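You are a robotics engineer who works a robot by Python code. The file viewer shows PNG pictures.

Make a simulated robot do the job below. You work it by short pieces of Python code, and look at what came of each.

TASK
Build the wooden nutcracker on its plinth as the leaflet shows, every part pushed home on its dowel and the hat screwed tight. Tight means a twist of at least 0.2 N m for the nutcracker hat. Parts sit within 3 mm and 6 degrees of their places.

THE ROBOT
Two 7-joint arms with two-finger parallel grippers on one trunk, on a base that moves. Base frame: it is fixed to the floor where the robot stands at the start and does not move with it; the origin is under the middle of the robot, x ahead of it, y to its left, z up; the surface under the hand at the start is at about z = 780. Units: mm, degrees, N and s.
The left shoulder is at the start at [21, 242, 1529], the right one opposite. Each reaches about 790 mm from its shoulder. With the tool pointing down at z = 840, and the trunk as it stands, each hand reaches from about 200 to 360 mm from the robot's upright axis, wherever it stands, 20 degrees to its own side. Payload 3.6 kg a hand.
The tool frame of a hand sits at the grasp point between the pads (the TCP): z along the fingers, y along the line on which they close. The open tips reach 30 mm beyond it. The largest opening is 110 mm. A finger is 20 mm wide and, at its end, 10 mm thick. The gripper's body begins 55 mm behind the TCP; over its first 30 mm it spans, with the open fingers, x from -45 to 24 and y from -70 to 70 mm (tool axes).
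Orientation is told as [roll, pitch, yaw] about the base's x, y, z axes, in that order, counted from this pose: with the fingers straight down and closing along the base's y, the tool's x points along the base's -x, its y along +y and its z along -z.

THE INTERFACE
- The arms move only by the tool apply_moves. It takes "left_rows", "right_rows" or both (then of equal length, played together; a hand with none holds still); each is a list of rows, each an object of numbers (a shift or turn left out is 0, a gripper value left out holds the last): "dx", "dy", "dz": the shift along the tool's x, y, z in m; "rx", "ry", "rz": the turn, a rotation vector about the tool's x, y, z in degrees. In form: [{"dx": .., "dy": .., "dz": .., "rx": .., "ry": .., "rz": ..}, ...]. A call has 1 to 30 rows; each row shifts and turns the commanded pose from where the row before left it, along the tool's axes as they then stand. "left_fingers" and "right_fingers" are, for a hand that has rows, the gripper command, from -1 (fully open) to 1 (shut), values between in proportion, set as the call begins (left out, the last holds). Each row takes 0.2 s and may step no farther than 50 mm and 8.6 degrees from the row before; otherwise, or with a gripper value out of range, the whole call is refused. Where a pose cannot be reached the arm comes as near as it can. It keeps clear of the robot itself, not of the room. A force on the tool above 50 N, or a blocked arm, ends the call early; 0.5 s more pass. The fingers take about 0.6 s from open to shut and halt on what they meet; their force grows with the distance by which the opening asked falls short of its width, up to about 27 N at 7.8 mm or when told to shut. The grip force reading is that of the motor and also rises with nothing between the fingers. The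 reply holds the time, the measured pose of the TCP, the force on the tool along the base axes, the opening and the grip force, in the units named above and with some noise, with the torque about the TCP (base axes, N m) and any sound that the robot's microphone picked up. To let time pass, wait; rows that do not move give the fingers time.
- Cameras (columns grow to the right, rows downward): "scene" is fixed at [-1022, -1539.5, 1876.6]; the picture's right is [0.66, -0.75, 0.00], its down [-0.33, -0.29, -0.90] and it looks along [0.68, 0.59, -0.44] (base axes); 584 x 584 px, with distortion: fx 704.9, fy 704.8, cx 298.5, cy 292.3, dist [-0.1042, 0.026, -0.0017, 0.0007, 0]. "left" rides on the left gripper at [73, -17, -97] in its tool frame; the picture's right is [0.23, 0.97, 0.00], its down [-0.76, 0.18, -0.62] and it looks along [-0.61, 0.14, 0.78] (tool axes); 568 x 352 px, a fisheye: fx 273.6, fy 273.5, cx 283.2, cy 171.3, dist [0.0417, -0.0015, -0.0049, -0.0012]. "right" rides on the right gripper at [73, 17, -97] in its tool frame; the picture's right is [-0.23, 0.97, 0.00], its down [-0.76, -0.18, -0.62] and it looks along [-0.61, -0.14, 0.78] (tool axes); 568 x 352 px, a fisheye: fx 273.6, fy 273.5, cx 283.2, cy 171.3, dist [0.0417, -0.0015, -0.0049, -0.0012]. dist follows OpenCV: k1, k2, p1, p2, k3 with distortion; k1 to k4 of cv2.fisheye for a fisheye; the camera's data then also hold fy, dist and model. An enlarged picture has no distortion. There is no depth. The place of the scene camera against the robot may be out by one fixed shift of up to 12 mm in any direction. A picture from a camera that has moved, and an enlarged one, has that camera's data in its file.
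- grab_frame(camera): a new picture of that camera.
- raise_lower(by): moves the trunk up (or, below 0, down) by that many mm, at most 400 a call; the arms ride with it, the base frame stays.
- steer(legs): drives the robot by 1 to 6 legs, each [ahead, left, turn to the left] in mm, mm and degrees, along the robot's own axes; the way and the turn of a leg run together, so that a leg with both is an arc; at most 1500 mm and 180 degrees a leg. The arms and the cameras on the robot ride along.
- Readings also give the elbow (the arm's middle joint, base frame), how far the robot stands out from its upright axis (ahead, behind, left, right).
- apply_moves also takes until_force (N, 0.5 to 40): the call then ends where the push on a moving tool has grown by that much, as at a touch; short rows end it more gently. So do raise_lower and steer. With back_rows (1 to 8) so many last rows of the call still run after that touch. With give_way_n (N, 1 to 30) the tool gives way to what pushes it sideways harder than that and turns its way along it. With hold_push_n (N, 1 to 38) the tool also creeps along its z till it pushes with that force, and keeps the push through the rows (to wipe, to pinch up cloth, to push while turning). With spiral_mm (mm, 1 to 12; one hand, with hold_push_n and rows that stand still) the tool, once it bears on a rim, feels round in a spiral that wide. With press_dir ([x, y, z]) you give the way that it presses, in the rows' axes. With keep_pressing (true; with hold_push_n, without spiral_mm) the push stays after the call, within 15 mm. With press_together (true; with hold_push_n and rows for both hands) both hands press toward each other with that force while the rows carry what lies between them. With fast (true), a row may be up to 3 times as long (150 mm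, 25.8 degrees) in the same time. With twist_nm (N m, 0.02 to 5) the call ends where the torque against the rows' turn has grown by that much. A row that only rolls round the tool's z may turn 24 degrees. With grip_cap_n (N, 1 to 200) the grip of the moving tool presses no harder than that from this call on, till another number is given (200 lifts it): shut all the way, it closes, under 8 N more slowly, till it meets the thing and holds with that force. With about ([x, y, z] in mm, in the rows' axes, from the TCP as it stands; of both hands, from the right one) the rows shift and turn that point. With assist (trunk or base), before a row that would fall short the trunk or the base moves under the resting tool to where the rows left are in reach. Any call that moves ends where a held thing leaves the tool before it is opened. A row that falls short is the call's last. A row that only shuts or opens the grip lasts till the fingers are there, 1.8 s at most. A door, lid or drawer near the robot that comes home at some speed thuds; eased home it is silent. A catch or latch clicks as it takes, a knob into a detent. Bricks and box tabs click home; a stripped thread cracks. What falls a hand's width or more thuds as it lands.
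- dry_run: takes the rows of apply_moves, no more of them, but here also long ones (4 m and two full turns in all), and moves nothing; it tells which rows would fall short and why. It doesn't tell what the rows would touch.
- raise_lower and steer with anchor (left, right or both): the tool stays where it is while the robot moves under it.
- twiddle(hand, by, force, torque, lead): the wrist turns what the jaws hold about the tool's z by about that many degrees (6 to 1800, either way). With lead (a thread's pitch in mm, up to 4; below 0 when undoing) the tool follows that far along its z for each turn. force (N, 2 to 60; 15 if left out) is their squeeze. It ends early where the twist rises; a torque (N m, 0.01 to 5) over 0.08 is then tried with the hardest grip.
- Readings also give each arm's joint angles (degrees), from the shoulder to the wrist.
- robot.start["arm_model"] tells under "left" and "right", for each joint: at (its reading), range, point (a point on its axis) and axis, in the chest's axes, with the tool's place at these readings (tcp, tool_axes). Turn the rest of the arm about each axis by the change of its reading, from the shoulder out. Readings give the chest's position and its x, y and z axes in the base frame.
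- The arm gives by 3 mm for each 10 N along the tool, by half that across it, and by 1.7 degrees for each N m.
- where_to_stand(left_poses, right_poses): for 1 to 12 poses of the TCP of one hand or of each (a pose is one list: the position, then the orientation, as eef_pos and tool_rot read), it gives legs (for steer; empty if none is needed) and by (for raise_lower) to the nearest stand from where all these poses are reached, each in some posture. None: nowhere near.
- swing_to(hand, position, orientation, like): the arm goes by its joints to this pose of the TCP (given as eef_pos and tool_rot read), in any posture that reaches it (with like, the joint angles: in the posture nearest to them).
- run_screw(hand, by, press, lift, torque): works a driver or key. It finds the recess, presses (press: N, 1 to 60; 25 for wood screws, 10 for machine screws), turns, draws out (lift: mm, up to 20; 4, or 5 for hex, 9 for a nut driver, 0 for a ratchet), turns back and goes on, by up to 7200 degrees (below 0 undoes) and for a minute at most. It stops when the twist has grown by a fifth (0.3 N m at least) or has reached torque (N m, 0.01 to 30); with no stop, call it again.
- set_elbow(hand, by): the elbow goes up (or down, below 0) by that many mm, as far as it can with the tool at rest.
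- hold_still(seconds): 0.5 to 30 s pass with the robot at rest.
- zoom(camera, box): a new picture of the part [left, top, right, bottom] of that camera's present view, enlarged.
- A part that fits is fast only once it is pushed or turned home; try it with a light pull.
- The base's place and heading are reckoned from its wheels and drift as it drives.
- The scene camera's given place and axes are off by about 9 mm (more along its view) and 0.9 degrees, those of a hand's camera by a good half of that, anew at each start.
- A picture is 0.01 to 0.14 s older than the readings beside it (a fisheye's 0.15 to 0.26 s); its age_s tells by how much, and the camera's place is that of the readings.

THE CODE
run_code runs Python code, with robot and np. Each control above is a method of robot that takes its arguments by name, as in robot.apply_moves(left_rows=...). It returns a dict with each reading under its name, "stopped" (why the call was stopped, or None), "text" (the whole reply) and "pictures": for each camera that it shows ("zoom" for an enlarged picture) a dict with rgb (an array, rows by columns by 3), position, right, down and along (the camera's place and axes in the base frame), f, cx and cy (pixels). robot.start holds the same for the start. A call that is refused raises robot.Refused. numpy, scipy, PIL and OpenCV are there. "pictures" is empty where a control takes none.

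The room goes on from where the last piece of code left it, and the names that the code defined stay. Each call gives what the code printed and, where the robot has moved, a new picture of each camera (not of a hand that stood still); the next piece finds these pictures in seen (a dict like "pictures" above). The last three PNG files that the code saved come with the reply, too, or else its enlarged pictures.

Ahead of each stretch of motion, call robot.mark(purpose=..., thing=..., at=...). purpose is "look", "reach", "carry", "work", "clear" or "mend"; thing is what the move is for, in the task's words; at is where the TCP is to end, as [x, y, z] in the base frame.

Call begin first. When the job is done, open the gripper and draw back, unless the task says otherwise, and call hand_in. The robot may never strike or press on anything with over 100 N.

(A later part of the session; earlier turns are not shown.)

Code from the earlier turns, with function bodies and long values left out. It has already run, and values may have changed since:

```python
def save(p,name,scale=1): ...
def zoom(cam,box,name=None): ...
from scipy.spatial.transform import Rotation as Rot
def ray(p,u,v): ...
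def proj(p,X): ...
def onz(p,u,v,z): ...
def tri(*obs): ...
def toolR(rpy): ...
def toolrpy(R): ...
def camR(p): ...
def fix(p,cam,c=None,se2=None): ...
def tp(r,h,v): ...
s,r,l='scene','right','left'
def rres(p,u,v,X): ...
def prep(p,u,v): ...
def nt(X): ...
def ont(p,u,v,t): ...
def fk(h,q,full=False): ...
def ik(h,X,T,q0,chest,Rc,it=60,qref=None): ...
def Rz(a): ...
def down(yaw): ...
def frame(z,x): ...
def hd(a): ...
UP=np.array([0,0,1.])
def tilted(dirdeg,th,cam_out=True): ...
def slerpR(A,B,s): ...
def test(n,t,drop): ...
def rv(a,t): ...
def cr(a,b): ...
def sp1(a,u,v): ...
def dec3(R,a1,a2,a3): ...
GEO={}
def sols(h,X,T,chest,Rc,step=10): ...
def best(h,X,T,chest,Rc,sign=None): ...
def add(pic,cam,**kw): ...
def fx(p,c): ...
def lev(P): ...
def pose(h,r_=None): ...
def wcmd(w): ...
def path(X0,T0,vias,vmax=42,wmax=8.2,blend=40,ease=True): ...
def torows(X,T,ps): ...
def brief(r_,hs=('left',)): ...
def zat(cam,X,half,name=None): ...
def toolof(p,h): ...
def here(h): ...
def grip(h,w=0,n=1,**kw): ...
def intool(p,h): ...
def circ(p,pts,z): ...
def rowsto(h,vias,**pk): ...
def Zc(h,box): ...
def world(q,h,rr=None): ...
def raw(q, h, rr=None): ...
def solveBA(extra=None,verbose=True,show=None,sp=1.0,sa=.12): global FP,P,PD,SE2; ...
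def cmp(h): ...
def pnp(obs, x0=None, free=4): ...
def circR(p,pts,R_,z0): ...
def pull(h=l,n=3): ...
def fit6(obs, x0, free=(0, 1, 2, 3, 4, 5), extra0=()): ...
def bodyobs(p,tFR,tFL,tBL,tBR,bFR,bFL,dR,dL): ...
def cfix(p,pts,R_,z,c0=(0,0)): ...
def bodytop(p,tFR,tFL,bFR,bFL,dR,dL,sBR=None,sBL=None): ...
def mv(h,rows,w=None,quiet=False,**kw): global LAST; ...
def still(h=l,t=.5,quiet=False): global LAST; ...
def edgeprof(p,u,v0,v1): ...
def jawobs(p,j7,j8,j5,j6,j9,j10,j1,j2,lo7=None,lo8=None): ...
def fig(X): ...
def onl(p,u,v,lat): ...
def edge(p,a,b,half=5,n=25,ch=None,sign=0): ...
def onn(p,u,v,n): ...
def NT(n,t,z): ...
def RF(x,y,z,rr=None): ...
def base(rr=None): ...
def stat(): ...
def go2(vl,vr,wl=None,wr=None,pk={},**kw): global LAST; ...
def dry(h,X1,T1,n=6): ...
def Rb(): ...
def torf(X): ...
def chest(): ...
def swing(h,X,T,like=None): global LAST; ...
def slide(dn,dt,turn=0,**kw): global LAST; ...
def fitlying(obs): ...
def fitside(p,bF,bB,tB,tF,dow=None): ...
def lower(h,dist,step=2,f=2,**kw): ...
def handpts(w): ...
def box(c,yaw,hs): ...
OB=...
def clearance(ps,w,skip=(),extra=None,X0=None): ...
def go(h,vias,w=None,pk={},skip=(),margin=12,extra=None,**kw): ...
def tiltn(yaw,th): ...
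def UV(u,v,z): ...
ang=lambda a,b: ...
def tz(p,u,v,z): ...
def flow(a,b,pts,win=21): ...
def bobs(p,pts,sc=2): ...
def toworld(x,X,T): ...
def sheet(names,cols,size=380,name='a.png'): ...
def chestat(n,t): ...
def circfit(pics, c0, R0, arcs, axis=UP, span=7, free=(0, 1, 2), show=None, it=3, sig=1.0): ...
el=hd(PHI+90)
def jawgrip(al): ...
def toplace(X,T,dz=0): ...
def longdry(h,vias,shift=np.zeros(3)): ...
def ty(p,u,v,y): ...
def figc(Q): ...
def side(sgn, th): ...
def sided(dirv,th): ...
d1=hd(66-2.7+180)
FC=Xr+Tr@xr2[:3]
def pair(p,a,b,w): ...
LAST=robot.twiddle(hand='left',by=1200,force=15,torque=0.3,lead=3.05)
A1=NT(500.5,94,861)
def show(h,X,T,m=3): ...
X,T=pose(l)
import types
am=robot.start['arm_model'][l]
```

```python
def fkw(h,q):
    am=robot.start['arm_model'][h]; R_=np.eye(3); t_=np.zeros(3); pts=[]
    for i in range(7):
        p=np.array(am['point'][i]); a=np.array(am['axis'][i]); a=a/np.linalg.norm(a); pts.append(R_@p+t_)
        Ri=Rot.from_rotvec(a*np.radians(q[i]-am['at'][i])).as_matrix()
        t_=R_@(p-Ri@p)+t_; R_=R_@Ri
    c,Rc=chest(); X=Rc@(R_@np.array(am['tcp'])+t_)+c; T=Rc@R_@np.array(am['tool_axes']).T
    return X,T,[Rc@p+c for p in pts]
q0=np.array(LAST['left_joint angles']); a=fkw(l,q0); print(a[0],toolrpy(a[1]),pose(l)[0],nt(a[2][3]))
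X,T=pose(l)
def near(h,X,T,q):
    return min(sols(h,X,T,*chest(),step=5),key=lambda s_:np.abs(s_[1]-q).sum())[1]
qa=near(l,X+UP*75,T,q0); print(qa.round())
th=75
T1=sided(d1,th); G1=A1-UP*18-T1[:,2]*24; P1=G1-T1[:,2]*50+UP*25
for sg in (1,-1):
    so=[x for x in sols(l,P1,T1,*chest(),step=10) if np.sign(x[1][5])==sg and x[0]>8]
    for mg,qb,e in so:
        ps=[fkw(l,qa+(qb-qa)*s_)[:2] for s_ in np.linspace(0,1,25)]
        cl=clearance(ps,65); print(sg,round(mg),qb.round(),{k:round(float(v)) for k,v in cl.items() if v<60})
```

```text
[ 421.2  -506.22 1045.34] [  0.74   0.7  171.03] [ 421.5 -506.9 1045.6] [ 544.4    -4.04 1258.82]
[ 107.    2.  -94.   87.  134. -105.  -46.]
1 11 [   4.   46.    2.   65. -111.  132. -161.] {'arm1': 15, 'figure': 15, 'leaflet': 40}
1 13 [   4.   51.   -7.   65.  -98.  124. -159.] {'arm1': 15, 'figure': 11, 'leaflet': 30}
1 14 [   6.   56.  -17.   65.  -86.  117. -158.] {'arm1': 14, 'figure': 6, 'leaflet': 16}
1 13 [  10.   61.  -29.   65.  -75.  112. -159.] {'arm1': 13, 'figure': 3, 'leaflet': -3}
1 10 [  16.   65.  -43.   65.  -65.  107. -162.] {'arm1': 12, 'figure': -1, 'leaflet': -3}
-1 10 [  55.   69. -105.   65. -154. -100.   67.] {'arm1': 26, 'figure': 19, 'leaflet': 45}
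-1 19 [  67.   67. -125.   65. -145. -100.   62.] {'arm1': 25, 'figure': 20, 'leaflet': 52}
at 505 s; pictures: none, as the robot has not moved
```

```python
X,T=pose(l)
def ld(h,vias,vm=70,wm=12):
    X,T=pose(h); ps=path(X,T,vias,vmax=vm,wmax=wm,ease=False); t_=robot.dry_run(**{h+'_rows':torows(X,T,ps)})['text']; return len(ps),t_[:170]
for th in (45,55,62):
    T1=sided(d1,th); G1=A1-UP*20-T1[:,2]*26; P1=G1-T1[:,2]*45
    Ti=side(1,th); Gi=FC+el*38+UP*934-Ti[:,2]*26
    for name,mid in (('yawfirst',[(NT(520,40,1050),sided(d1,10),100)]),('tiltfirst',[(NT(560,-150,1110),sided(-el,th),100)]),('far',[(NT(600,0,1080),sided(d1,35),100)]),('near',[(NT(440,0,1080),sided(d1,35),100)])):
        vias=[(X+UP*75,T,25)]+mid+[(P1,T1,1),(G1,T1,1),(G1+UP*40,T1,20),(Gi+el*60,Ti,30),(Gi,Ti)]
        print(th,name,ld(l,vias))
```

```text
45 yawfirst (19, 'left hand would fall short: row 11, 12, 13, 14, 15, 16, 17, 18, 19 (row 11: joint 6, 7 at its end (1 is at the shoulder); short by 19.0 mm and 3.0 degrees; another postur')
45 tiltfirst (23, 'left hand would fall short: row 14, 15, 16, 17, 18, 19, 20, 21, 22, 23 (row 14: joint 6, 7 at its end (1 is at the shoulder); short by 24.0 mm and 1.0 degrees; another po')
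45 far (20, 'left hand would fall short: row 12, 13, 14, 15, 16, 17, 18, 19, 20 (row 12: joint 6, 7 at its end (1 is at the shoulder); short by 57.0 mm and 2.0 degrees; another postur')
45 near (20, 'left hand would fall short: row 8, 9, 10, 11, 12, 13, 14, 15, 16, 17, 18, 19, 20 (row 8: joint 4 at its end (1 is at the shoulder); short by 35.0 mm and 12.0 degrees; ano')
55 yawfirst (20, 'left hand would fall short: row 11, 12, 13, 14, 15, 16, 17, 18, 19, 20 (row 11: joint 6, 7 at its end (1 is at the shoulder); short by 4.0 mm and 1.0 degrees; another pos')
55 tiltfirst (23, 'left hand would fall short: row 14, 15, 16, 17, 18, 19, 20, 21, 22, 23 (row 14: joint 6, 7 at its end (1 is at the shoulder); short by 47.0 mm and 2.0 degrees; another po')
55 far (20, 'left hand would fall short: row 12, 13, 14, 15, 16, 17, 18, 19, 20 (row 12: joint 6, 7 at its end (1 is at the shoulder); short by 69.0 mm and 6.0 degrees; another postur')
55 near (20, 'left hand would fall short: row 8, 9, 10, 11, 12, 13, 14, 15, 16, 17, 18, 19, 20 (row 8: joint 4 at its end (1 is at the shoulder); short by 36.0 mm and 12.0 degrees; ano')
62 yawfirst (20, 'left hand would fall short: row 11, 12, 13, 14, 15, 16, 17, 18, 19, 20 (row 11: joint 6, 7 at its end (1 is at the shoulder); short by 14.0 mm and 3.0 degrees; another po')
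62 tiltfirst (23, 'left hand would fall short: row 14, 15, 16, 17, 18, 19, 20, 21, 22, 23 (row 14: joint 5, 6, 7 at its end (1 is at the shoulder); short by 60.0 mm and 3.0 degrees; another')
62 far (20, 'left hand would fall short: row 11, 12, 13, 14, 15, 16, 17, 18, 19, 20 (row 11: joint 6, 7 at its end (1 is at the shoulder); short by 8.0 mm and 1.0 degrees; another pos')
62 near (20, 'left hand would fall short: row 7, 8, 9, 10, 11, 12, 13, 14, 15, 16, 17, 18, 19, 20 (row 7: joint 4 at its end (1 is at the shoulder); short by 5.0 mm and 1.0 degrees; an')
at 505 s; pictures: scene
```

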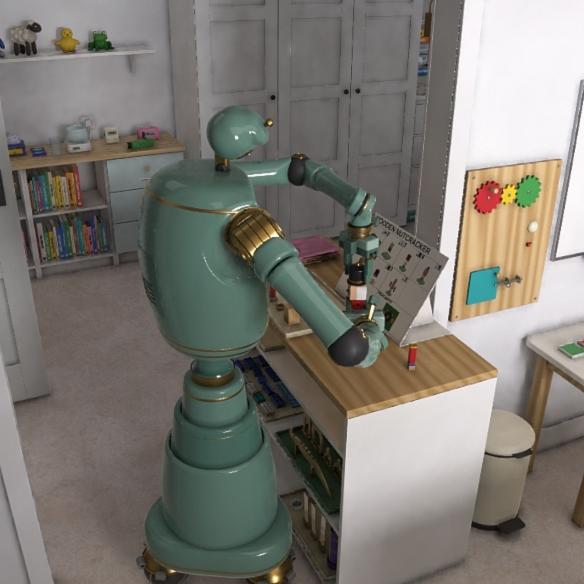

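```python
def ld(h,vias,vm=70,wm=12,n=330):
    X,T=pose(h); ps=path(X,T,vias,vmax=vm,wmax=wm,ease=False); t_=robot.dry_run(**{h+'_rows':torows(X,T,ps)})['text']; return ps,t_[:n]
for th in (45,60,75):
    T1=sided(d1,th); G1=A1-UP*20-T1[:,2]*26; P1=G1-T1[:,2]*45
    vias=[(X+UP*75,T,25),(NT(520,40,1050),sided(d1,10),100),(P1,T1,1),(G1,T1)]
    ps,t_=ld(l,vias,42,8); print(th,len(ps),t_)
    q=q0.copy()
    for k,(x,t2) in enumerate(ps):
        q,e1,e2,_=ik(l,x,t2,q,*chest())
        if th==60: print(k+1,nt(x).round(),q.round(),round(e1),round(e2))
    print(robot.where_to_stand(left_poses=[list(map(float,np.r_[G1,toolrpy(T1)])),list(map(float,np.r_[P1,toolrpy(T1)]))])['text'])
```

```text
45 20 left hand would fall short: row 17, 18, 19, 20 (row 17: joint 6, 7 at its end (1 is at the shoulder); short by 23.0 mm and 4.0 degrees; another posture of the arm reaches the last pose; with assist the robot looks for a place from which the rows are in reach)
legs: []
by: 0.0
60 22 left hand would fall short: row 18, 19, 20, 21, 22 (row 18: joint 6, 7 at its end (1 is at the shoulder); short by 35.0 mm and 8.0 degrees; another posture of the arm reaches the last pose; with assist the robot looks for a place from which the rows are in reach)
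1 [ 591. -292. 1086.] [ 101.    2.  -93.   87.  128. -105.  -45.] 0 0
2 [ 589. -279. 1116.] [ 104.    5.  -91.   90.  132. -108.  -47.] 0 0
3 [ 584. -256. 1113.] [ 102.   10.  -90.   96.  130. -109.  -53.] 0 0
4 [ 579. -232. 1108.] [ 100.   14.  -88.  102.  129. -109.  -59.] 0 0
5 [ 573. -209. 1103.] [  98.   19.  -87.  107.  127. -110.  -66.] 0 0
6 [ 568. -186. 1098.] [  96.   24.  -85.  112.  126. -111.  -73.] 0 0
7 [ 563. -162. 1093.] [  93.   29.  -83.  117.  125. -112.  -81.] 0 0
8 [ 558. -139. 1088.] [  90.   34.  -81.  120.  124. -113.  -89.] 0 0
9 [ 553. -115. 1083.] [  87.   39.  -78.  124.  124. -114.  -99.] 0 0
10 [ 548.  -92. 1078.] [  84.   44.  -75.  127.  124. -114. -109.] 0 0
11 [ 543.  -68. 1073.] [  80.   49.  -72.  129.  123. -114. -119.] 0 0
12 [ 538.  -45. 1068.] [  76.   54.  -69.  131.  123. -114. -131.] 0 0
13 [ 533.  -19. 1060.] [  71.   59.  -65.  132.  122. -112. -145.] 0 0
14 [ 527.    8. 1048.] [  64.   66.  -60.  133.  120. -106. -162.] 0 0
15 [ 522.   36. 1030.] [  27.   59.  -20.  131.  124. -123. -170.] 0 0
16 [ 517.   64. 1006.] [  11.   41.    5.  127.  137. -151. -170.] 0 0
17 [513.  86. 980.] [   6.   32.   16.  121.  147. -162. -170.] 7 5
18 [511. 104. 953.] [   4.   27.   23.  113.  153. -162. -170.] 22 14
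19 [508. 122. 927.] [   4.   25.   26.  102.  159. -162. -170.] 35 22
20 [506. 140. 900.] [   6.   25.   28.   90.  162. -162. -170.] 38 30
21 [503. 151. 874.] [   8.   26.   29.   76.  162. -162. -170.] 37 39
22 [502. 116. 854.] [   8.   20.   28.   78.  162. -162. -170.] 51 39
legs: []
by: -100.0
75 23 left hand would fall short: row 17, 18, 19, 20, 21, 22, 23 (row 17: joint 6, 7 at its end (1 is at the shoulder); short by 12.0 mm and 3.0 degrees; another posture of the arm reaches the last pose; with assist the robot looks for a place from which the rows are in reach)
legs: []
by: -100.0
at 505 s; pictures: scene
```

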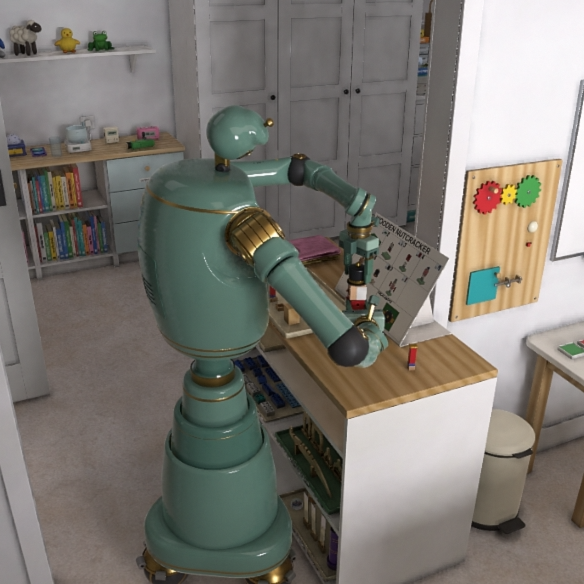

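```python
th=62
T1=sided(d1,th); G1=A1-UP*21-T1[:,2]*27; P1=G1-T1[:,2]*50+UP*15
for S,TS in ((X+UP*80,T),(X+UP*80+NT(-15,70,0),T)):
  qa=near(l,S,TS,q0); print('start',qa.round())
  for sg in (1,-1):
    so=[x for x in sols(l,P1,T1,*chest(),step=10) if np.sign(x[1][5])==sg and x[0]>18]
    for mg,qb,e in so:
        ps=[fkw(l,qa+(qb-qa)*s_)[:2] for s_ in np.linspace(0,1,25)]
        cl=clearance(ps,65); Xs=np.array([p[0] for p in ps]); u=(P1-S)/np.linalg.norm(P1-S); dev=np.linalg.norm((Xs-S)-np.outer((Xs-S)@u,u),axis=1).max()
        print(sg,round(mg),qb.round(),nt(e).round(),'dev',round(dev),'len',round(np.linalg.norm(np.diff(Xs,axis=0),axis=1).sum()),{k:round(float(v)) for k,v in cl.items() if v<60})
```

```text
start [ 107.    2.  -94.   86.  135. -106.  -46.]
1 20 [  -1.   40.   15.   79. -128.  132. -152.] [ 243.  230. 1024.] dev 293 len 1033 {'arm1': 16, 'figure': 23}
1 25 [  -2.   47.    8.   79. -114.  122. -147.] [ 240.  251. 1044.] dev 288 len 986 {'arm1': 16, 'figure': 19}
1 28 [  -3.   53.    1.   79. -102.  113. -144.] [ 242.  270. 1067.] dev 284 len 945 {'arm1': 16, 'figure': 14, 'leaflet': 54}
1 29 [  -2.   59.   -8.   79.  -90.  104. -143.] [ 247.  287. 1090.] dev 280 len 909 {'arm1': 15, 'figure': 10, 'leaflet': 32}
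1 28 [   0.   65.  -18.   79.  -79.   97. -144.] [ 257.  300. 1115.] dev 277 len 878 {'arm1': 14, 'figure': 5, 'leaflet': 5}
1 26 [   7.   70.  -32.   79.  -68.   91. -146.] [ 270.  310. 1139.] dev 274 len 852 {'arm1': 13, 'figure': 1, 'leaflet': -3}
1 23 [  21.   75.  -54.   79.  -57.   86. -149.] [ 287.  316. 1163.] dev 271 len 828 {'arm1': 12, 'figure': -1, 'leaflet': -3}
start [ 110.   15.  -96.  102.  134. -102.  -45.]
1 20 [  -1.   40.   15.   79. -128.  132. -152.] [ 243.  230. 1024.] dev 272 len 1024 {'arm1': 18, 'figure': 28}
1 25 [  -2.   47.    8.   79. -114.  122. -147.] [ 240.  251. 1044.] dev 268 len 971 {'arm1': 19, 'figure': 24}
1 28 [  -3.   53.    1.   79. -102.  113. -144.] [ 242.  270. 1067.] dev 264 len 923 {'arm1': 18, 'figure': 22}
1 29 [  -2.   59.   -8.   79.  -90.  104. -143.] [ 247.  287. 1090.] dev 262 len 880 {'arm1': 18, 'figure': 19}
1 28 [   0.   65.  -18.   79.  -79.   97. -144.] [ 257.  300. 1115.] dev 259 len 841 {'arm1': 17, 'figure': 20, 'leaflet': 45}
1 26 [   7.   70.  -32.   79.  -68.   91. -146.] [ 270.  310. 1139.] dev 255 len 806 {'arm1': 15, 'figure': 28, 'leaflet': 28}
1 23 [  21.   75.  -54.   79.  -57.   86. -149.] [ 287.  316. 1163.] dev 252 len 775 {'arm1': 14, 'figure': 25, 'leaflet': 21}
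at 505 s; pictures: none, as the robot has not moved
```

```python
for th in (55,60):
  T1=sided(d1,th); G1=A1-UP*22-T1[:,2]*27; P1=G1-T1[:,2]*55+UP*5
  print('th',th)
  for S,TS in ((X+UP*80,T),):
    qa=near(l,S,TS,q0); print('start',qa.round())
    so=[x for x in sols(l,P1,T1,*chest(),step=10) if np.sign(x[1][5])==-1 and x[0]>5]
    for mg,qb,e in so:
        ps=[fkw(l,qa+(qb-qa)*s_)[:2] for s_ in np.linspace(0,1,25)]
        cl=clearance(ps,65); Xs=np.array([p[0] for p in ps]); u=(P1-S)/np.linalg.norm(P1-S); dev=np.linalg.norm((Xs-S)-np.outer((Xs-S)@u,u),axis=1).max()
        print(round(mg),qb.round(),nt(e).round(),'dev',round(dev),'len',round(np.linalg.norm(np.diff(Xs,axis=0),axis=1).sum()),{k:round(float(v)) for k,v in cl.items() if v<60})
# by rows, long way round
th=60; T1=sided(d1,th); G1=A1-UP*22-T1[:,2]*27; P1=G1-T1[:,2]*55+UP*5
Ti=side(1,th); Gi=FC+el*38+UP*932-Ti[:,2]*27
yawT=lambda a,t_: sided(hd(a),t_)
vias=[(X+UP*75,yawT(-9,.7),25),(NT(560,-170,1100),yawT(90,1),100),(NT(530,0,1020),yawT(180,15),100),(P1,T1,1),(G1,T1,1),(G1+UP*40,T1,20),(Gi+el*60,Ti,30),(Gi,Ti)]
ps,t_=ld(l,vias,70,15); print(len(ps),t_)
q=q0.copy()
for k,(x,t2) in enumerate(ps):
    q,e1,e2,_=ik(l,x,t2,q,*chest()); print(k+1,nt(x).round(),q.round(),round(e1),round(e2))
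```

```text
th 55
start [ 107.    2.  -94.   86.  135. -106.  -46.]
21 [   0.   34.   22.   85.  143. -143.  136.] [ 244.  206. 1004.] dev 73 len 569 {'arm1': 7, 'figure': 2}
23 [  -2.   40.   17.   85.  141. -130.  127.] [ 236.  230. 1023.] dev 72 len 559 {'arm1': 4, 'figure': -5}
22 [  -4.   47.   10.   85.  142. -119.  119.] [ 232.  252. 1045.] dev 72 len 554 {'arm1': 2, 'figure': -10}
21 [  -6.   53.    4.   85.  143. -109.  112.] [ 233.  273. 1070.] dev 72 len 551 {'arm1': -1, 'figure': -15}
18 [  -6.   60.   -4.   85.  146. -100.  106.] [ 239.  290. 1095.] dev 72 len 549 {'arm1': -4, 'figure': -16}
13 [ -4.  66. -13.  85. 151. -92.  99.] [ 249.  304. 1122.] dev 71 len 546 {'arm1': -6, 'block': 57, 'figure': -18}
8 [  3.  72. -27.  85. 156. -85.  91.] [ 263.  314. 1149.] dev 70 len 544 {'arm1': -6, 'block': 55, 'figure': -19}
7 [  92.   18.  140.   85.  -65. -116.   28.] [ 525.  127. 1219.] dev 657 len 1850 {'arm1': 32, 'figure': 40}
13 [  87.   13.  134.   85.  -51. -127.   33.] [ 528.  105. 1197.] dev 620 len 1752 {'arm1': 32, 'figure': 40}
20 [  82.    9.  127.   85.  -36. -139.   41.] [ 527.   84. 1172.] dev 581 len 1646 {'arm1': 32, 'figure': 39}
9 [  77.    5.  121.   85.  -16. -155.   55.] [ 522.   67. 1146.] dev 535 len 1529 {'arm1': 32, 'figure': 38}
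th 60
start [ 107.    2.  -94.   86.  135. -106.  -46.]
16 [   2.   35.   21.   79.  148. -144.  134.] [ 250.  208. 1006.] dev 77 len 573 {'arm1': 3, 'figure': 3}
18 [  -1.   40.   15.   79.  146. -131.  124.] [ 243.  230. 1024.] dev 76 len 564 {'arm1': 0, 'figure': -3}
17 [  -2.   46.    8.   79.  147. -121.  116.] [ 240.  251. 1044.] dev 75 len 559 {'arm1': -3, 'figure': -9}
15 [  -3.   53.    1.   79.  149. -112.  109.] [ 242.  270. 1067.] dev 74 len 556 {'tray': 60, 'arm1': -5, 'figure': -13}
11 [  -2.   59.   -8.   79.  153. -103.  102.] [ 247.  287. 1090.] dev 74 len 554 {'tray': 56, 'arm1': -7, 'figure': -15}
7 [  1.  65. -18.  79. 157. -96.  95.] [ 257.  300. 1115.] dev 72 len 552 {'tray': 53, 'arm1': -7, 'block': 56, 'figure': -17}
5 [  88.   20.  142.   79.  -60. -124.   35.] [ 517.  139. 1198.] dev 635 len 1793 {'arm1': 32, 'figure': 40}
12 [  83.   16.  135.   79.  -46. -135.   41.] [ 520.  118. 1178.] dev 599 len 1696 {'arm1': 32, 'figure': 40}
16 [  79.   12.  128.   79.  -28. -148.   50.] [ 518.   99. 1155.] dev 558 len 1589 {'arm1': 32, 'figure': 39}
26 every row is in reach
1 [ 590. -288. 1110.] [ 104.    2.  -93.   87.  132. -107.  -42.] 0 0
2 [ 586. -271. 1117.] [ 108.    5.  -95.   91.  134. -104.  -29.] 0 0
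3 [ 581. -253. 1114.] [ 110.    8.  -99.   96.  134. -100.  -16.] 0 0
4 [ 577. -235. 1111.] [ 113.   11. -102.   99.  135.  -96.   -3.] 0 0
5 [ 572. -217. 1108.] [ 115.   14. -105.  103.  135.  -92.   10.] 0 0
6 [ 568. -197. 1103.] [ 118.   16. -109.  107.  135.  -89.   22.] 0 0
7 [ 563. -177. 1097.] [ 120.   19. -112.  110.  135.  -85.   33.] 0 0
8 [ 558. -154. 1089.] [ 122.   22. -116.  112.  135.  -82.   44.] 0 0
9 [ 553. -131. 1080.] [ 124.   24. -121.  115.  135.  -79.   55.] 0 0
10 [ 549. -106. 1069.] [ 125.   28. -125.  117.  135.  -76.   64.] 0 0
11 [ 544.  -79. 1057.] [ 126.   31. -130.  119.  135.  -73.   73.] 0 0
12 [ 539.  -51. 1043.] [ 127.   36. -135.  120.  135.  -70.   80.] 0 0
13 [ 534.  -22. 1026.] [ 127.   42. -139.  120.  136.  -67.   85.] 0 0
14 [ 529.    9. 1007.] [ 125.   49. -144.  118.  137.  -65.   87.] 0 0
15 [524.  40. 986.] [ 122.   59. -145.  115.  140.  -64.   87.] 0 0
16 [519.  71. 962.] [ 117.   67. -145.  109.  147.  -64.   82.] 0 0
17 [514. 103. 936.] [ 109.   72. -144.  101.  159.  -65.   74.] 0 0
18 [509. 134. 910.] [ 65.  79. -99.  91. 162. -75.  77.] 7 2
19 [504. 164. 884.] [  7.  70. -33.  79. 162. -90.  88.] 4 1
20 [502. 117. 864.] [  7.  66. -34.  85. 156. -81.  88.] 0 0
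21 [520.  77. 900.] [ 13.  67. -35.  93. 152. -79.  97.] 0 0
22 [547.  16. 911.] [ 23.  59. -40.  94. 144. -80. 108.] 0 0
23 [575. -45. 922.] [ 32.  50. -45.  92. 139. -83. 116.] 0 0
24 [ 602. -106.  933.] [ 41.  40. -50.  87. 136. -86. 122.] 0 0
25 [ 627. -168.  943.] [ 48.  29. -53.  78. 134. -88. 124.] 0 0
26 [ 612. -232.  946.] [ 49.  22. -56.  79. 128. -83. 128.] 0 0
at 505 s; pictures: scene
```

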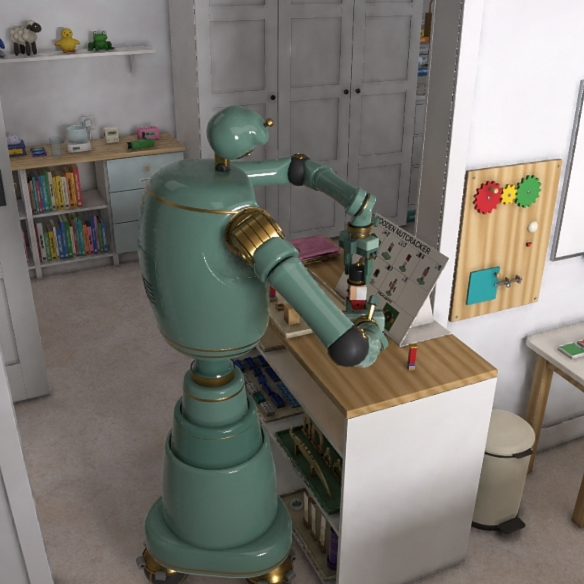

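```python
OB['arm1']=box(A1-UP*40+d1*7,243.3-90,[12,19,41])
X,T=pose(l); X0_=X.copy()
M=NT(510,105,950)
vias=[(X+UP*78,yawT(25,.7),10),(NT(560,-170,1105),yawT(100,1),100),(NT(530,0,1030),yawT(185,12),100),(M,yawT(222,33))]
ps=path(X,T,vias,wmax=8.5); print(len(ps)); print([(figc(p[0]).round()) for p in ps[:8]])
print({k:round(float(v)) for k,v in clearance(ps[3:],65).items()})
print(ld(l,vias+[(P1,T1,1),(G1,T1,1),(G1+UP*40,T1,20),(Gi+el*60,Ti,30),(Gi,Ti)],70,15)[1])
```

```text
30
[array([   2.,   -1., 1055.]), array([   2.,   -1., 1071.]), array([   2.,   -1., 1090.]), array([   2.,   -1., 1109.]), array([  -1.,    2., 1122.]), array([  -8.,   13., 1121.]), array([ -16.,   24., 1119.]), array([ -24.,   35., 1117.])]
{'top': 139, 'front': 159, 'tray': 124, 'arm1': 59, 'block': 138, 'figure': 16, 'plinth': 250, 'leaflet': 218, 'arm2': 253, 'rhand': 119, 'rcam': 93, 'rfing': 132}
every row is in reach
at 505 s; pictures: scene
```

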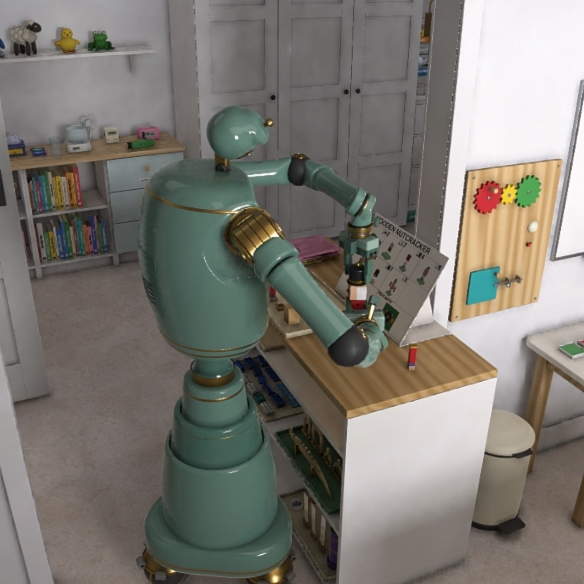

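```python
robot.mark(purpose='reach',thing='nutcracker arm',at=[float(v) for v in G1])
go(l,vias,w=74,pk=dict(wmax=8.5),skip=('figure',))
still(l)
pM=robot.grab_frame(camera='left')['pictures']['left']; save(pM,'l.png',1.6); rM=LAST
```

```text
t 512.4 stopped: None
  left [509.6, -112.1, 948.1] [-0.2, 33.1, 41.9] F [0.2, 0.2, 0.9] M [0.01, -0.02, -0.01] w 74.2 0.0 q [100.1, 78.5, -124.4, 109.5, 137.9, -71.4, 102.1] elb [429.7, 159.2, 1248.0]
  > left joints allow a turn about the tool's z of: [280.0, -70.0]
  > stops so far: 2, the hardest at 56 N
t 512.9 stopped: None
  left [509.7, -112.1, 948.1] [-0.2, 33.1, 41.9] F [1.0, 0.1, -0.3] M [0.0, 0.02, 0.0] w 74.2 0.1 q [100.1, 78.5, -124.4, 109.5, 137.9, -71.4, 102.1] elb [429.7, 159.2, 1248.0]
  > stops so far: 2, the hardest at 56 N
at 513 s; pictures: scene, right, left, l.png
```

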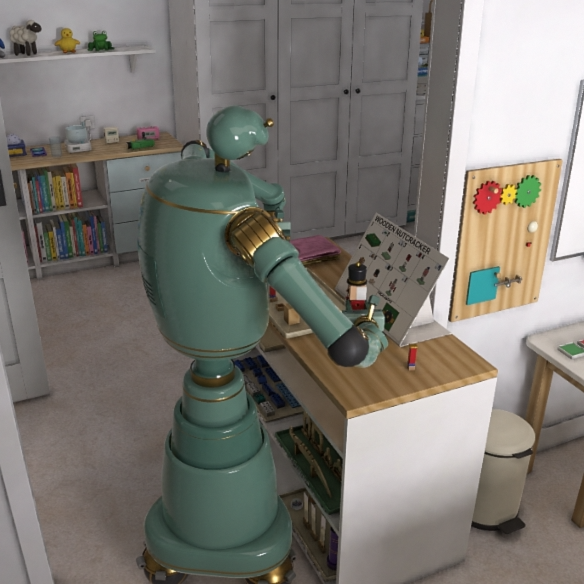

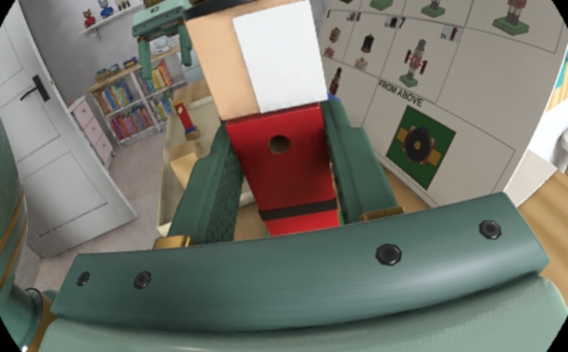

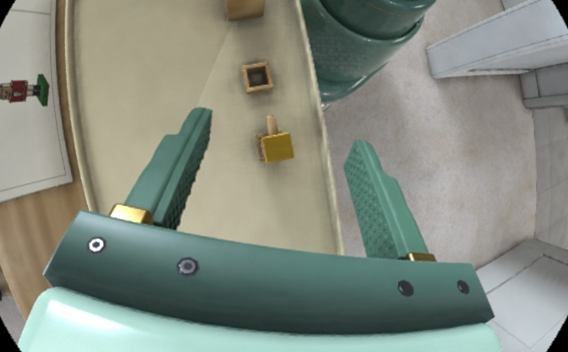

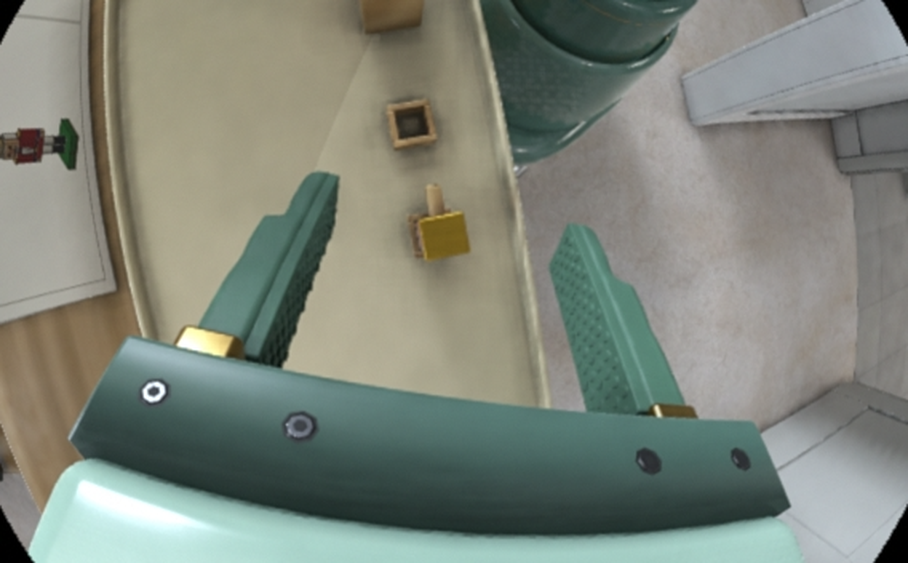

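```python
zM=Zc(l,[240,108,305,173]); save(zM,'a.png',1.5); wM=world(zM,l)
zr=Zc(r,[150,80,220,150]); save(zr,'b.png',1.5); wr_=world(zr,r)
```

```text
at 513 s; pictures: a.png, b.png
```

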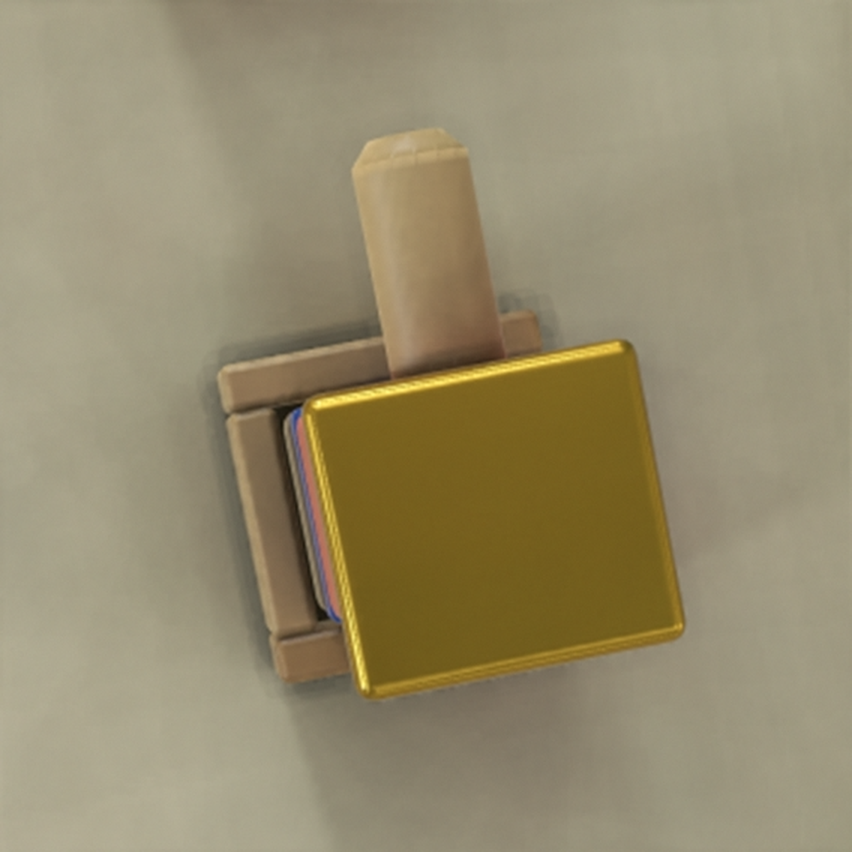

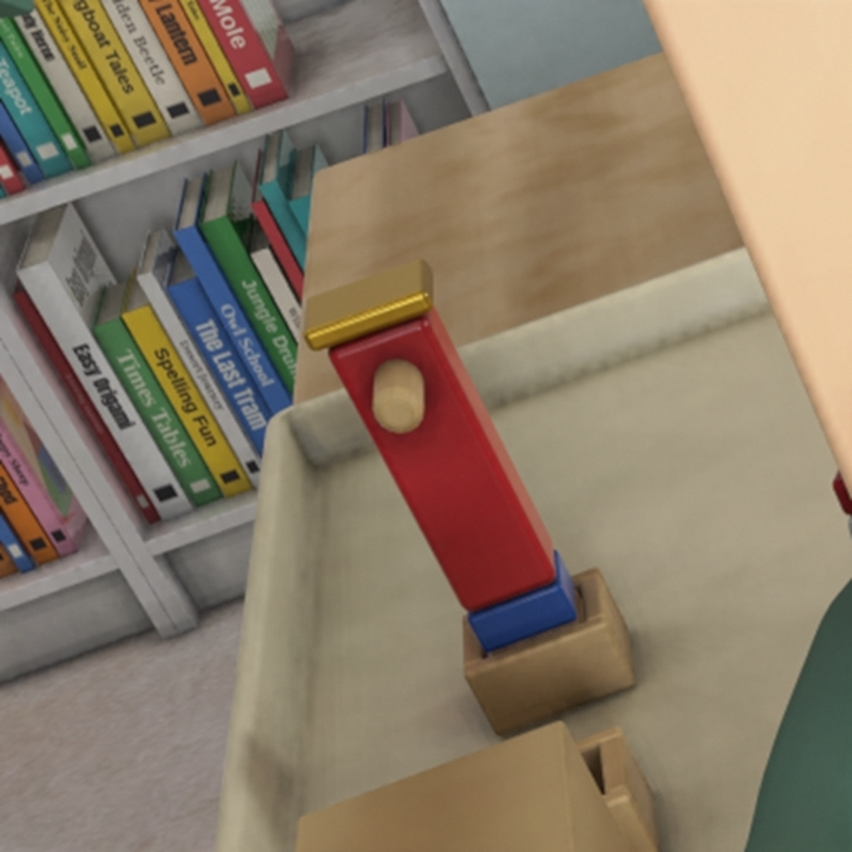

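```python
cs=np.array([(303,398),(634,337),(687,636),(360,701)])/1.5
for z in (856,859,862,865):
    Q=np.array([tz(wM,u,v,z) for u,v in cs]); c=Q.mean(0); e1=(Q[1]-Q[0]+Q[2]-Q[3])/2; e2=(Q[0]-Q[3]+Q[1]-Q[2])/2
    tip=tz(wM,404/1.5,133/1.5,z-9); a_,b_=tz(wM,352/1.5,168/1.5,z-10),tz(wM,469/1.5,152/1.5,z-10)
    print(z,nt(c),np.linalg.norm(e1).round(2),np.linalg.norm(e2).round(2),np.degrees(np.arctan2(e2[1],e2[0]))%360,(np.degrees(np.arctan2(e1[1],e1[0]))+90)%360,'tip',np.linalg.norm((tip-c)[:2]),'dia',np.linalg.norm(a_-b_))
o,d=ray(wM,*cs.mean(0)); o2,d2=ray(wr_,368/1.5,294/1.5)
A_=np.stack([d,-d2],1); s_=np.linalg.lstsq(A_,o2-o,rcond=None)[0]; print(nt(o+d*s_[0]),nt(o2+d2*s_[1]))
```

```text
856 [500.8   96.33 856.  ] 22.2 20.1 243.4355756304012 243.715276652968 tip 26.394530031956815 dia 8.069610719735422
859 [501.11  96.21 859.  ] 21.88 19.81 243.4355756304011 243.71527665296802 tip 26.026389411764832 dia 7.959043806893639
862 [501.42  96.08 862.  ] 21.56 19.52 243.43557563040122 243.715276652968 tip 25.658255461128817 dia 7.848476894051842
865 [501.73  95.96 865.  ] 21.24 19.23 243.4355756304012 243.71527665296802 tip 25.29012847130352 dia 7.7379099812100725
[501.72  95.93 864.29] [503.47  96.07 864.12]
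at 513 s; pictures: none, as the robot has not moved
```

```python
A1=NT(501.7,96,863); d1=hd(243.6); th=60; T1=sided(d1,th)
OB['arm1']=box(A1-UP*40+d1*7,243.6-90,[12,19,41])
G1=A1-d1*24.5-UP*8.5; P1=G1-T1[:,2]*32
X,T=pose(l)
vias=[(P1-T1[:,2]*22+UP*8,sided(hd(241),56),15),(P1,T1)]
print(ld(l,vias+[(G1,T1,1),(G1+UP*40,T1,20),(Gi+el*60,Ti,30),(Gi,Ti)],70,15)[1])
go(l,vias,w=42,margin=5)
still(l); rP=LAST
zP=Zc(l,[220,110,340,230]); save(zP,'a.png',1.5); wP=world(zP,l)
```

```text
every row is in reach
near {'arm1': 13}
t 515.0 stopped: None
  left [519.1, -69.9, 872.0] [-0.1, 60.2, 63.6] F [0.8, 0.1, 0.3] M [0.03, -0.01, -0.02] w 42.3 0.1 q [11.0, 70.4, -39.9, 80.6, 163.5, -84.0, 84.3] elb [375.2, 170.8, 1135.3]
  > left joints allow a turn about the tool's z of: [320.0, -80.0]
  > stops so far: 2, the hardest at 56 N
t 515.5 stopped: None
  left [519.1, -69.9, 872.0] [0.0, 60.1, 63.5] F [-0.2, -0.3, 0.6] M [-0.01, 0.03, -0.01] w 42.3 0.1 q [11.0, 70.5, -40.0, 80.6, 163.5, -83.9, 84.2] elb [377.7, 167.7, 1136.3]
  > stops so far: 2, the hardest at 56 N
at 515 s; pictures: scene, left, a.png
```

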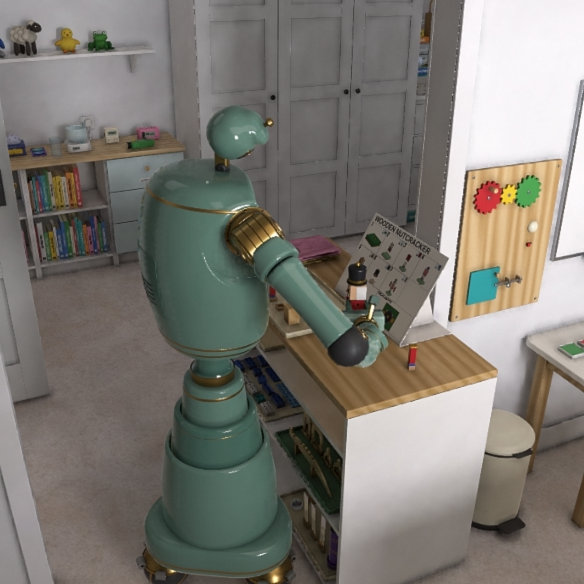

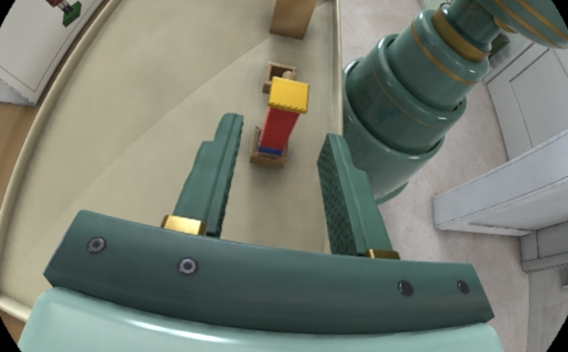

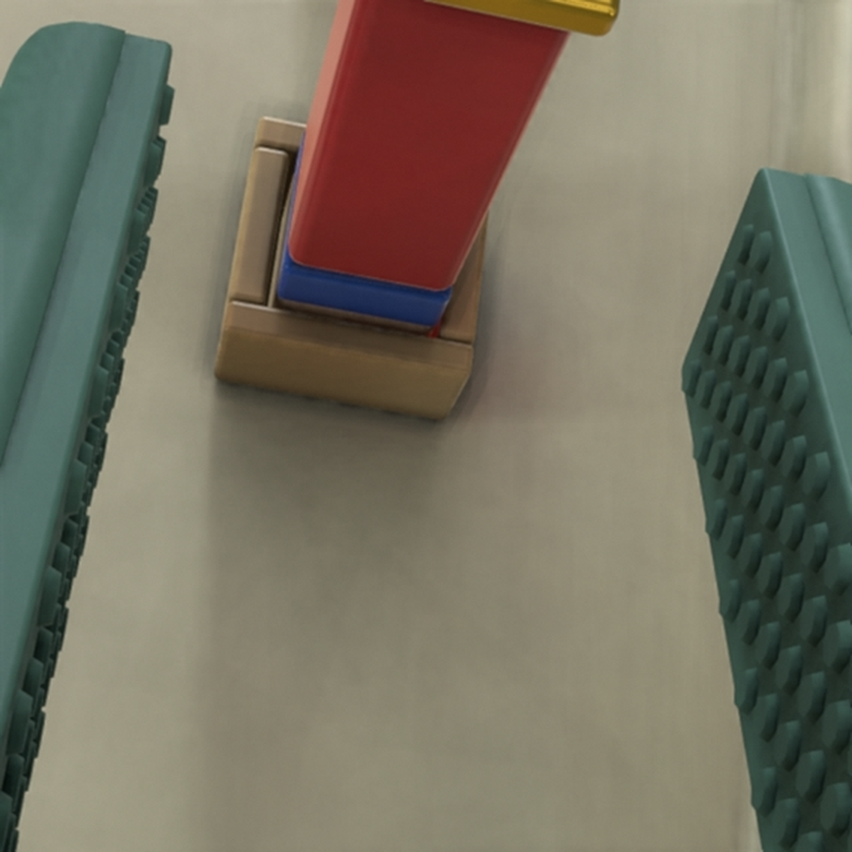

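```python
zP=Zc(l,[250,55,320,125]); save(zP,'a.png',1.5); wP=world(zP,l)
```

```text
at 515 s; pictures: a.png
```

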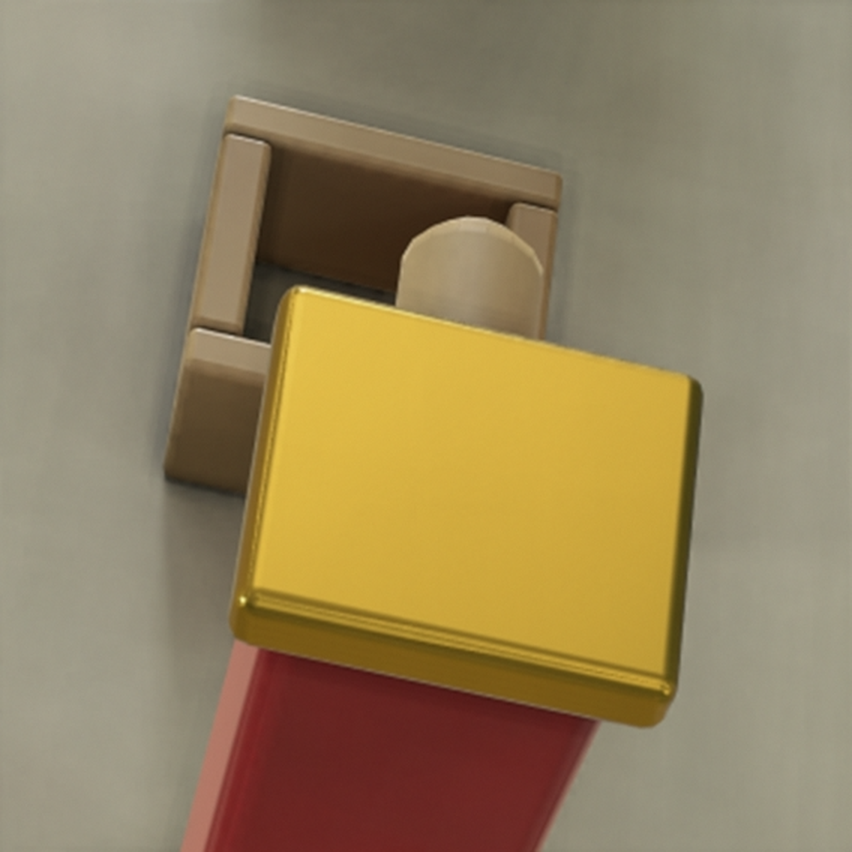

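```python
cs2=np.array([(286,283),(706,378),(678,697),(236,604)])/1.5
for z in (859,861,863,865):
    Q=np.array([tz(wP,u,v,z) for u,v in cs2]); c=Q.mean(0); e1=(Q[1]-Q[0]+Q[2]-Q[3])/2; e2=(Q[0]-Q[3]+Q[1]-Q[2])/2
    print(z,nt(c),np.linalg.norm(e1).round(2),np.linalg.norm(e2).round(2),np.degrees(np.arctan2(e2[1],e2[0]))%360,(np.degrees(np.arctan2(e1[1],e1[0]))+90)%360)
def tri2(p1,a,p2,b):
    o,d=ray(p1,*a); o2,d2=ray(p2,*b); s_=np.linalg.lstsq(np.stack([d,-d2],1),o2-o,rcond=None)[0]; A_,B_=o+d*s_[0],o2+d2*s_[1]; return (A_+B_)/2,np.linalg.norm(A_-B_)
for a,b in zip(cs,cs2):
    Q,e=tri2(wM,a,wP,b); print(nt(Q),e)
```

```text
859 [499.79  91.91 859.  ] 22.19 19.77 243.69677161281243 244.13206001259016
861 [500.15  93.51 861.  ] 21.82 19.44 243.69677161281243 244.13206001259016
863 [500.52  95.11 863.  ] 21.46 19.12 243.69677161281243 244.13206001259016
865 [500.89  96.71 865.  ] 21.1 18.8 243.6967716128123 244.13206001259016
[511.39  85.92 863.8 ] 0.8988613635259823
[490.14  86.85 864.08] 0.83865781768065
[491.03 106.08 864.5 ] 0.8641687832267371
[512.25 105.25 864.32] 1.0100531391946836
at 515 s; pictures: none, as the robot has not moved
```

```python
A1=NT(500.8,96,864); d1=hd(243.8); T1=sided(d1,60)
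G1=A1-d1*24.3-UP*9.2
robot.mark(purpose='reach',thing='nutcracker arm',at=[float(v) for v in G1])
go(l,[(G1,T1)],skip=('arm1',),pk=dict(vmax=12),until_force=4)
still(l); rG=LAST
zG=Zc(l,[215,60,365,210]); save(zG,'a.png',1.5); wG=world(zG,l); print(nt(pose(l)[0]),nt(G1))
```

```text
near {'tray': 36}
t 517.3 stopped: None
  left [506.5, -94.4, 855.0] [0.0, 60.1, 63.5] F [1.2, -0.1, 0.0] M [-0.02, 0.01, 0.02] w 42.3 0.1 q [9.2, 66.9, -38.1, 82.9, 157.9, -80.0, 85.4] elb [370.2, 163.8, 1118.3]
  > left joints allow a turn about the tool's z of: [320.0, -90.0]
  > stops so far: 2, the hardest at 56 N
t 517.8 stopped: None
  left [506.9, -94.6, 854.9] [0.0, 60.1, 63.5] F [0.0, 0.4, -0.6] M [-0.05, -0.02, 0.0] w 42.3 0.1 q [9.3, 66.8, -38.2, 82.7, 157.9, -80.1, 85.5] elb [369.1, 162.2, 1119.8]
  > stops so far: 2, the hardest at 56 N
[501.55 119.75 854.9 ] [501.73 120.28 854.8 ]
at 518 s; pictures: scene, left, a.png
```

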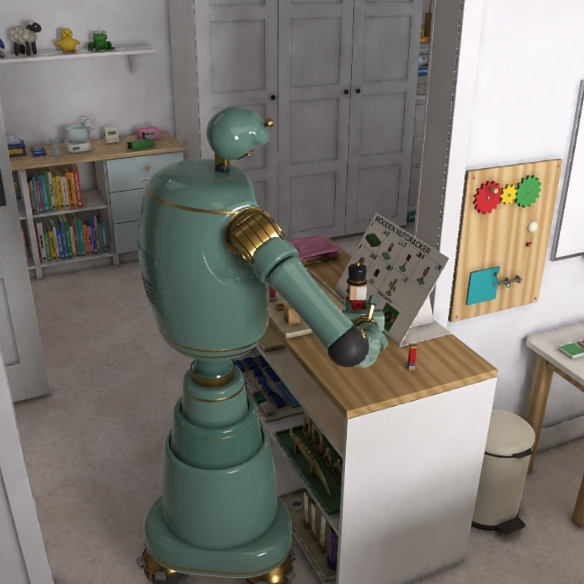

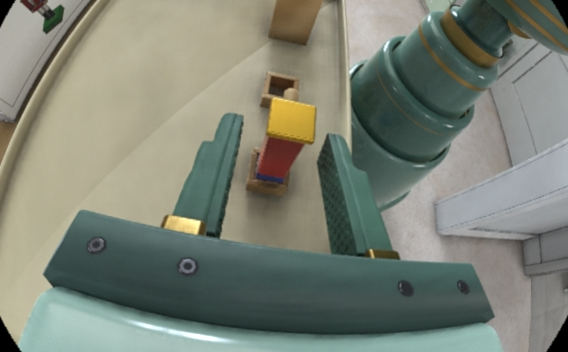

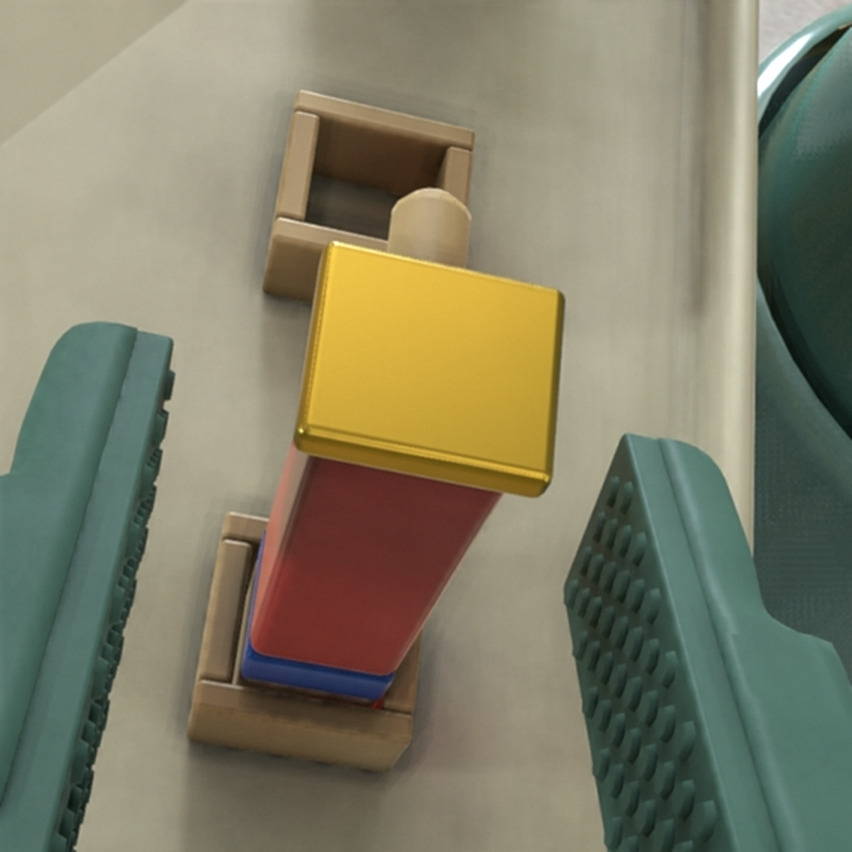

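```python
X,T=pose(l)
for uv,y in (((173,338),-21.9),((626,433),21.9),((565,597),21.9)):
    Q=ty(zG,uv[0]/1.5,uv[1]/1.5,y); W_=X+T@Q; print(Q,'along d',(W_-A1)@d1,'dz',W_[2]-A1[2])
cs3=np.array([(326,239),(566,291),(552,480),(295,432)])/1.5
for z in (862,864,866):
    Q=np.array([tz(wG,u,v,z) for u,v in cs3]); c=Q.mean(0); e1=(Q[1]-Q[0]+Q[2]-Q[3])/2; e2=(Q[0]-Q[3]+Q[1]-Q[2])/2
    print(z,nt(c),T.T@(c-X),np.linalg.norm(e1).round(2),np.linalg.norm(e2).round(2),np.degrees(np.arctan2(e2[1],e2[0]))%360,(np.degrees(np.arctan2(e1[1],e1[0]))+90)%360)
```

```text
[ 11.49 -21.9   26.14] along d 4.740670683401248 dz -12.169731401539025
[ 9.75 21.9  29.48] along d 6.534190259890818 dz -15.339886968510996
[-9.78 21.9  28.53] along d -4.018059920716634 dz -31.802339272688755
862 [500.14  94.47 862.  ] [18.78  0.31 18.42] 21.63 19.08 243.42793712144152 244.23011283769927
864 [500.55  95.79 864.  ] [19.84 -0.05 16.26] 21.21 18.7 243.42793712144135 244.23011283769927
866 [500.96  97.11 866.  ] [20.91 -0.4  14.1 ] 20.78 18.33 243.42793712144146 244.2301128376993
at 518 s; pictures: none, as the robot has not moved
```

```python
grip(l,0,grip_cap_n=200)
still(l); rG=LAST
zG2=Zc(l,[245,75,335,165]); save(zG2,'a.png',1.5); wG2=world(zG2,l)
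```

```text
t 518.4 stopped: None
  left [507.0, -94.4, 855.2] [0.0, 60.1, 63.5] F [0.1, -0.9, 0.7] M [0.02, -0.01, 0.01] w 17.1 27.2 q [9.3, 66.9, -38.1, 82.7, 157.9, -80.1, 85.6] elb [371.6, 161.4, 1117.6]
  > left joints allow a turn about the tool's z of: [320.0, -90.0]
  > stops so far: 2, the hardest at 56 N
t 518.9 stopped: None
  left [507.8, -93.5, 856.3] [0.0, 60.1, 63.5] F [-0.3, 0.2, 0.5] M [0.03, 0.0, 0.01] w 17.1 26.8 q [9.3, 66.9, -38.1, 82.7, 157.9, -80.1, 85.6] elb [371.6, 161.4, 1117.6]
  > stops so far: 2, the hardest at 56 N
at 519 s; pictures: scene, left, a.png
```

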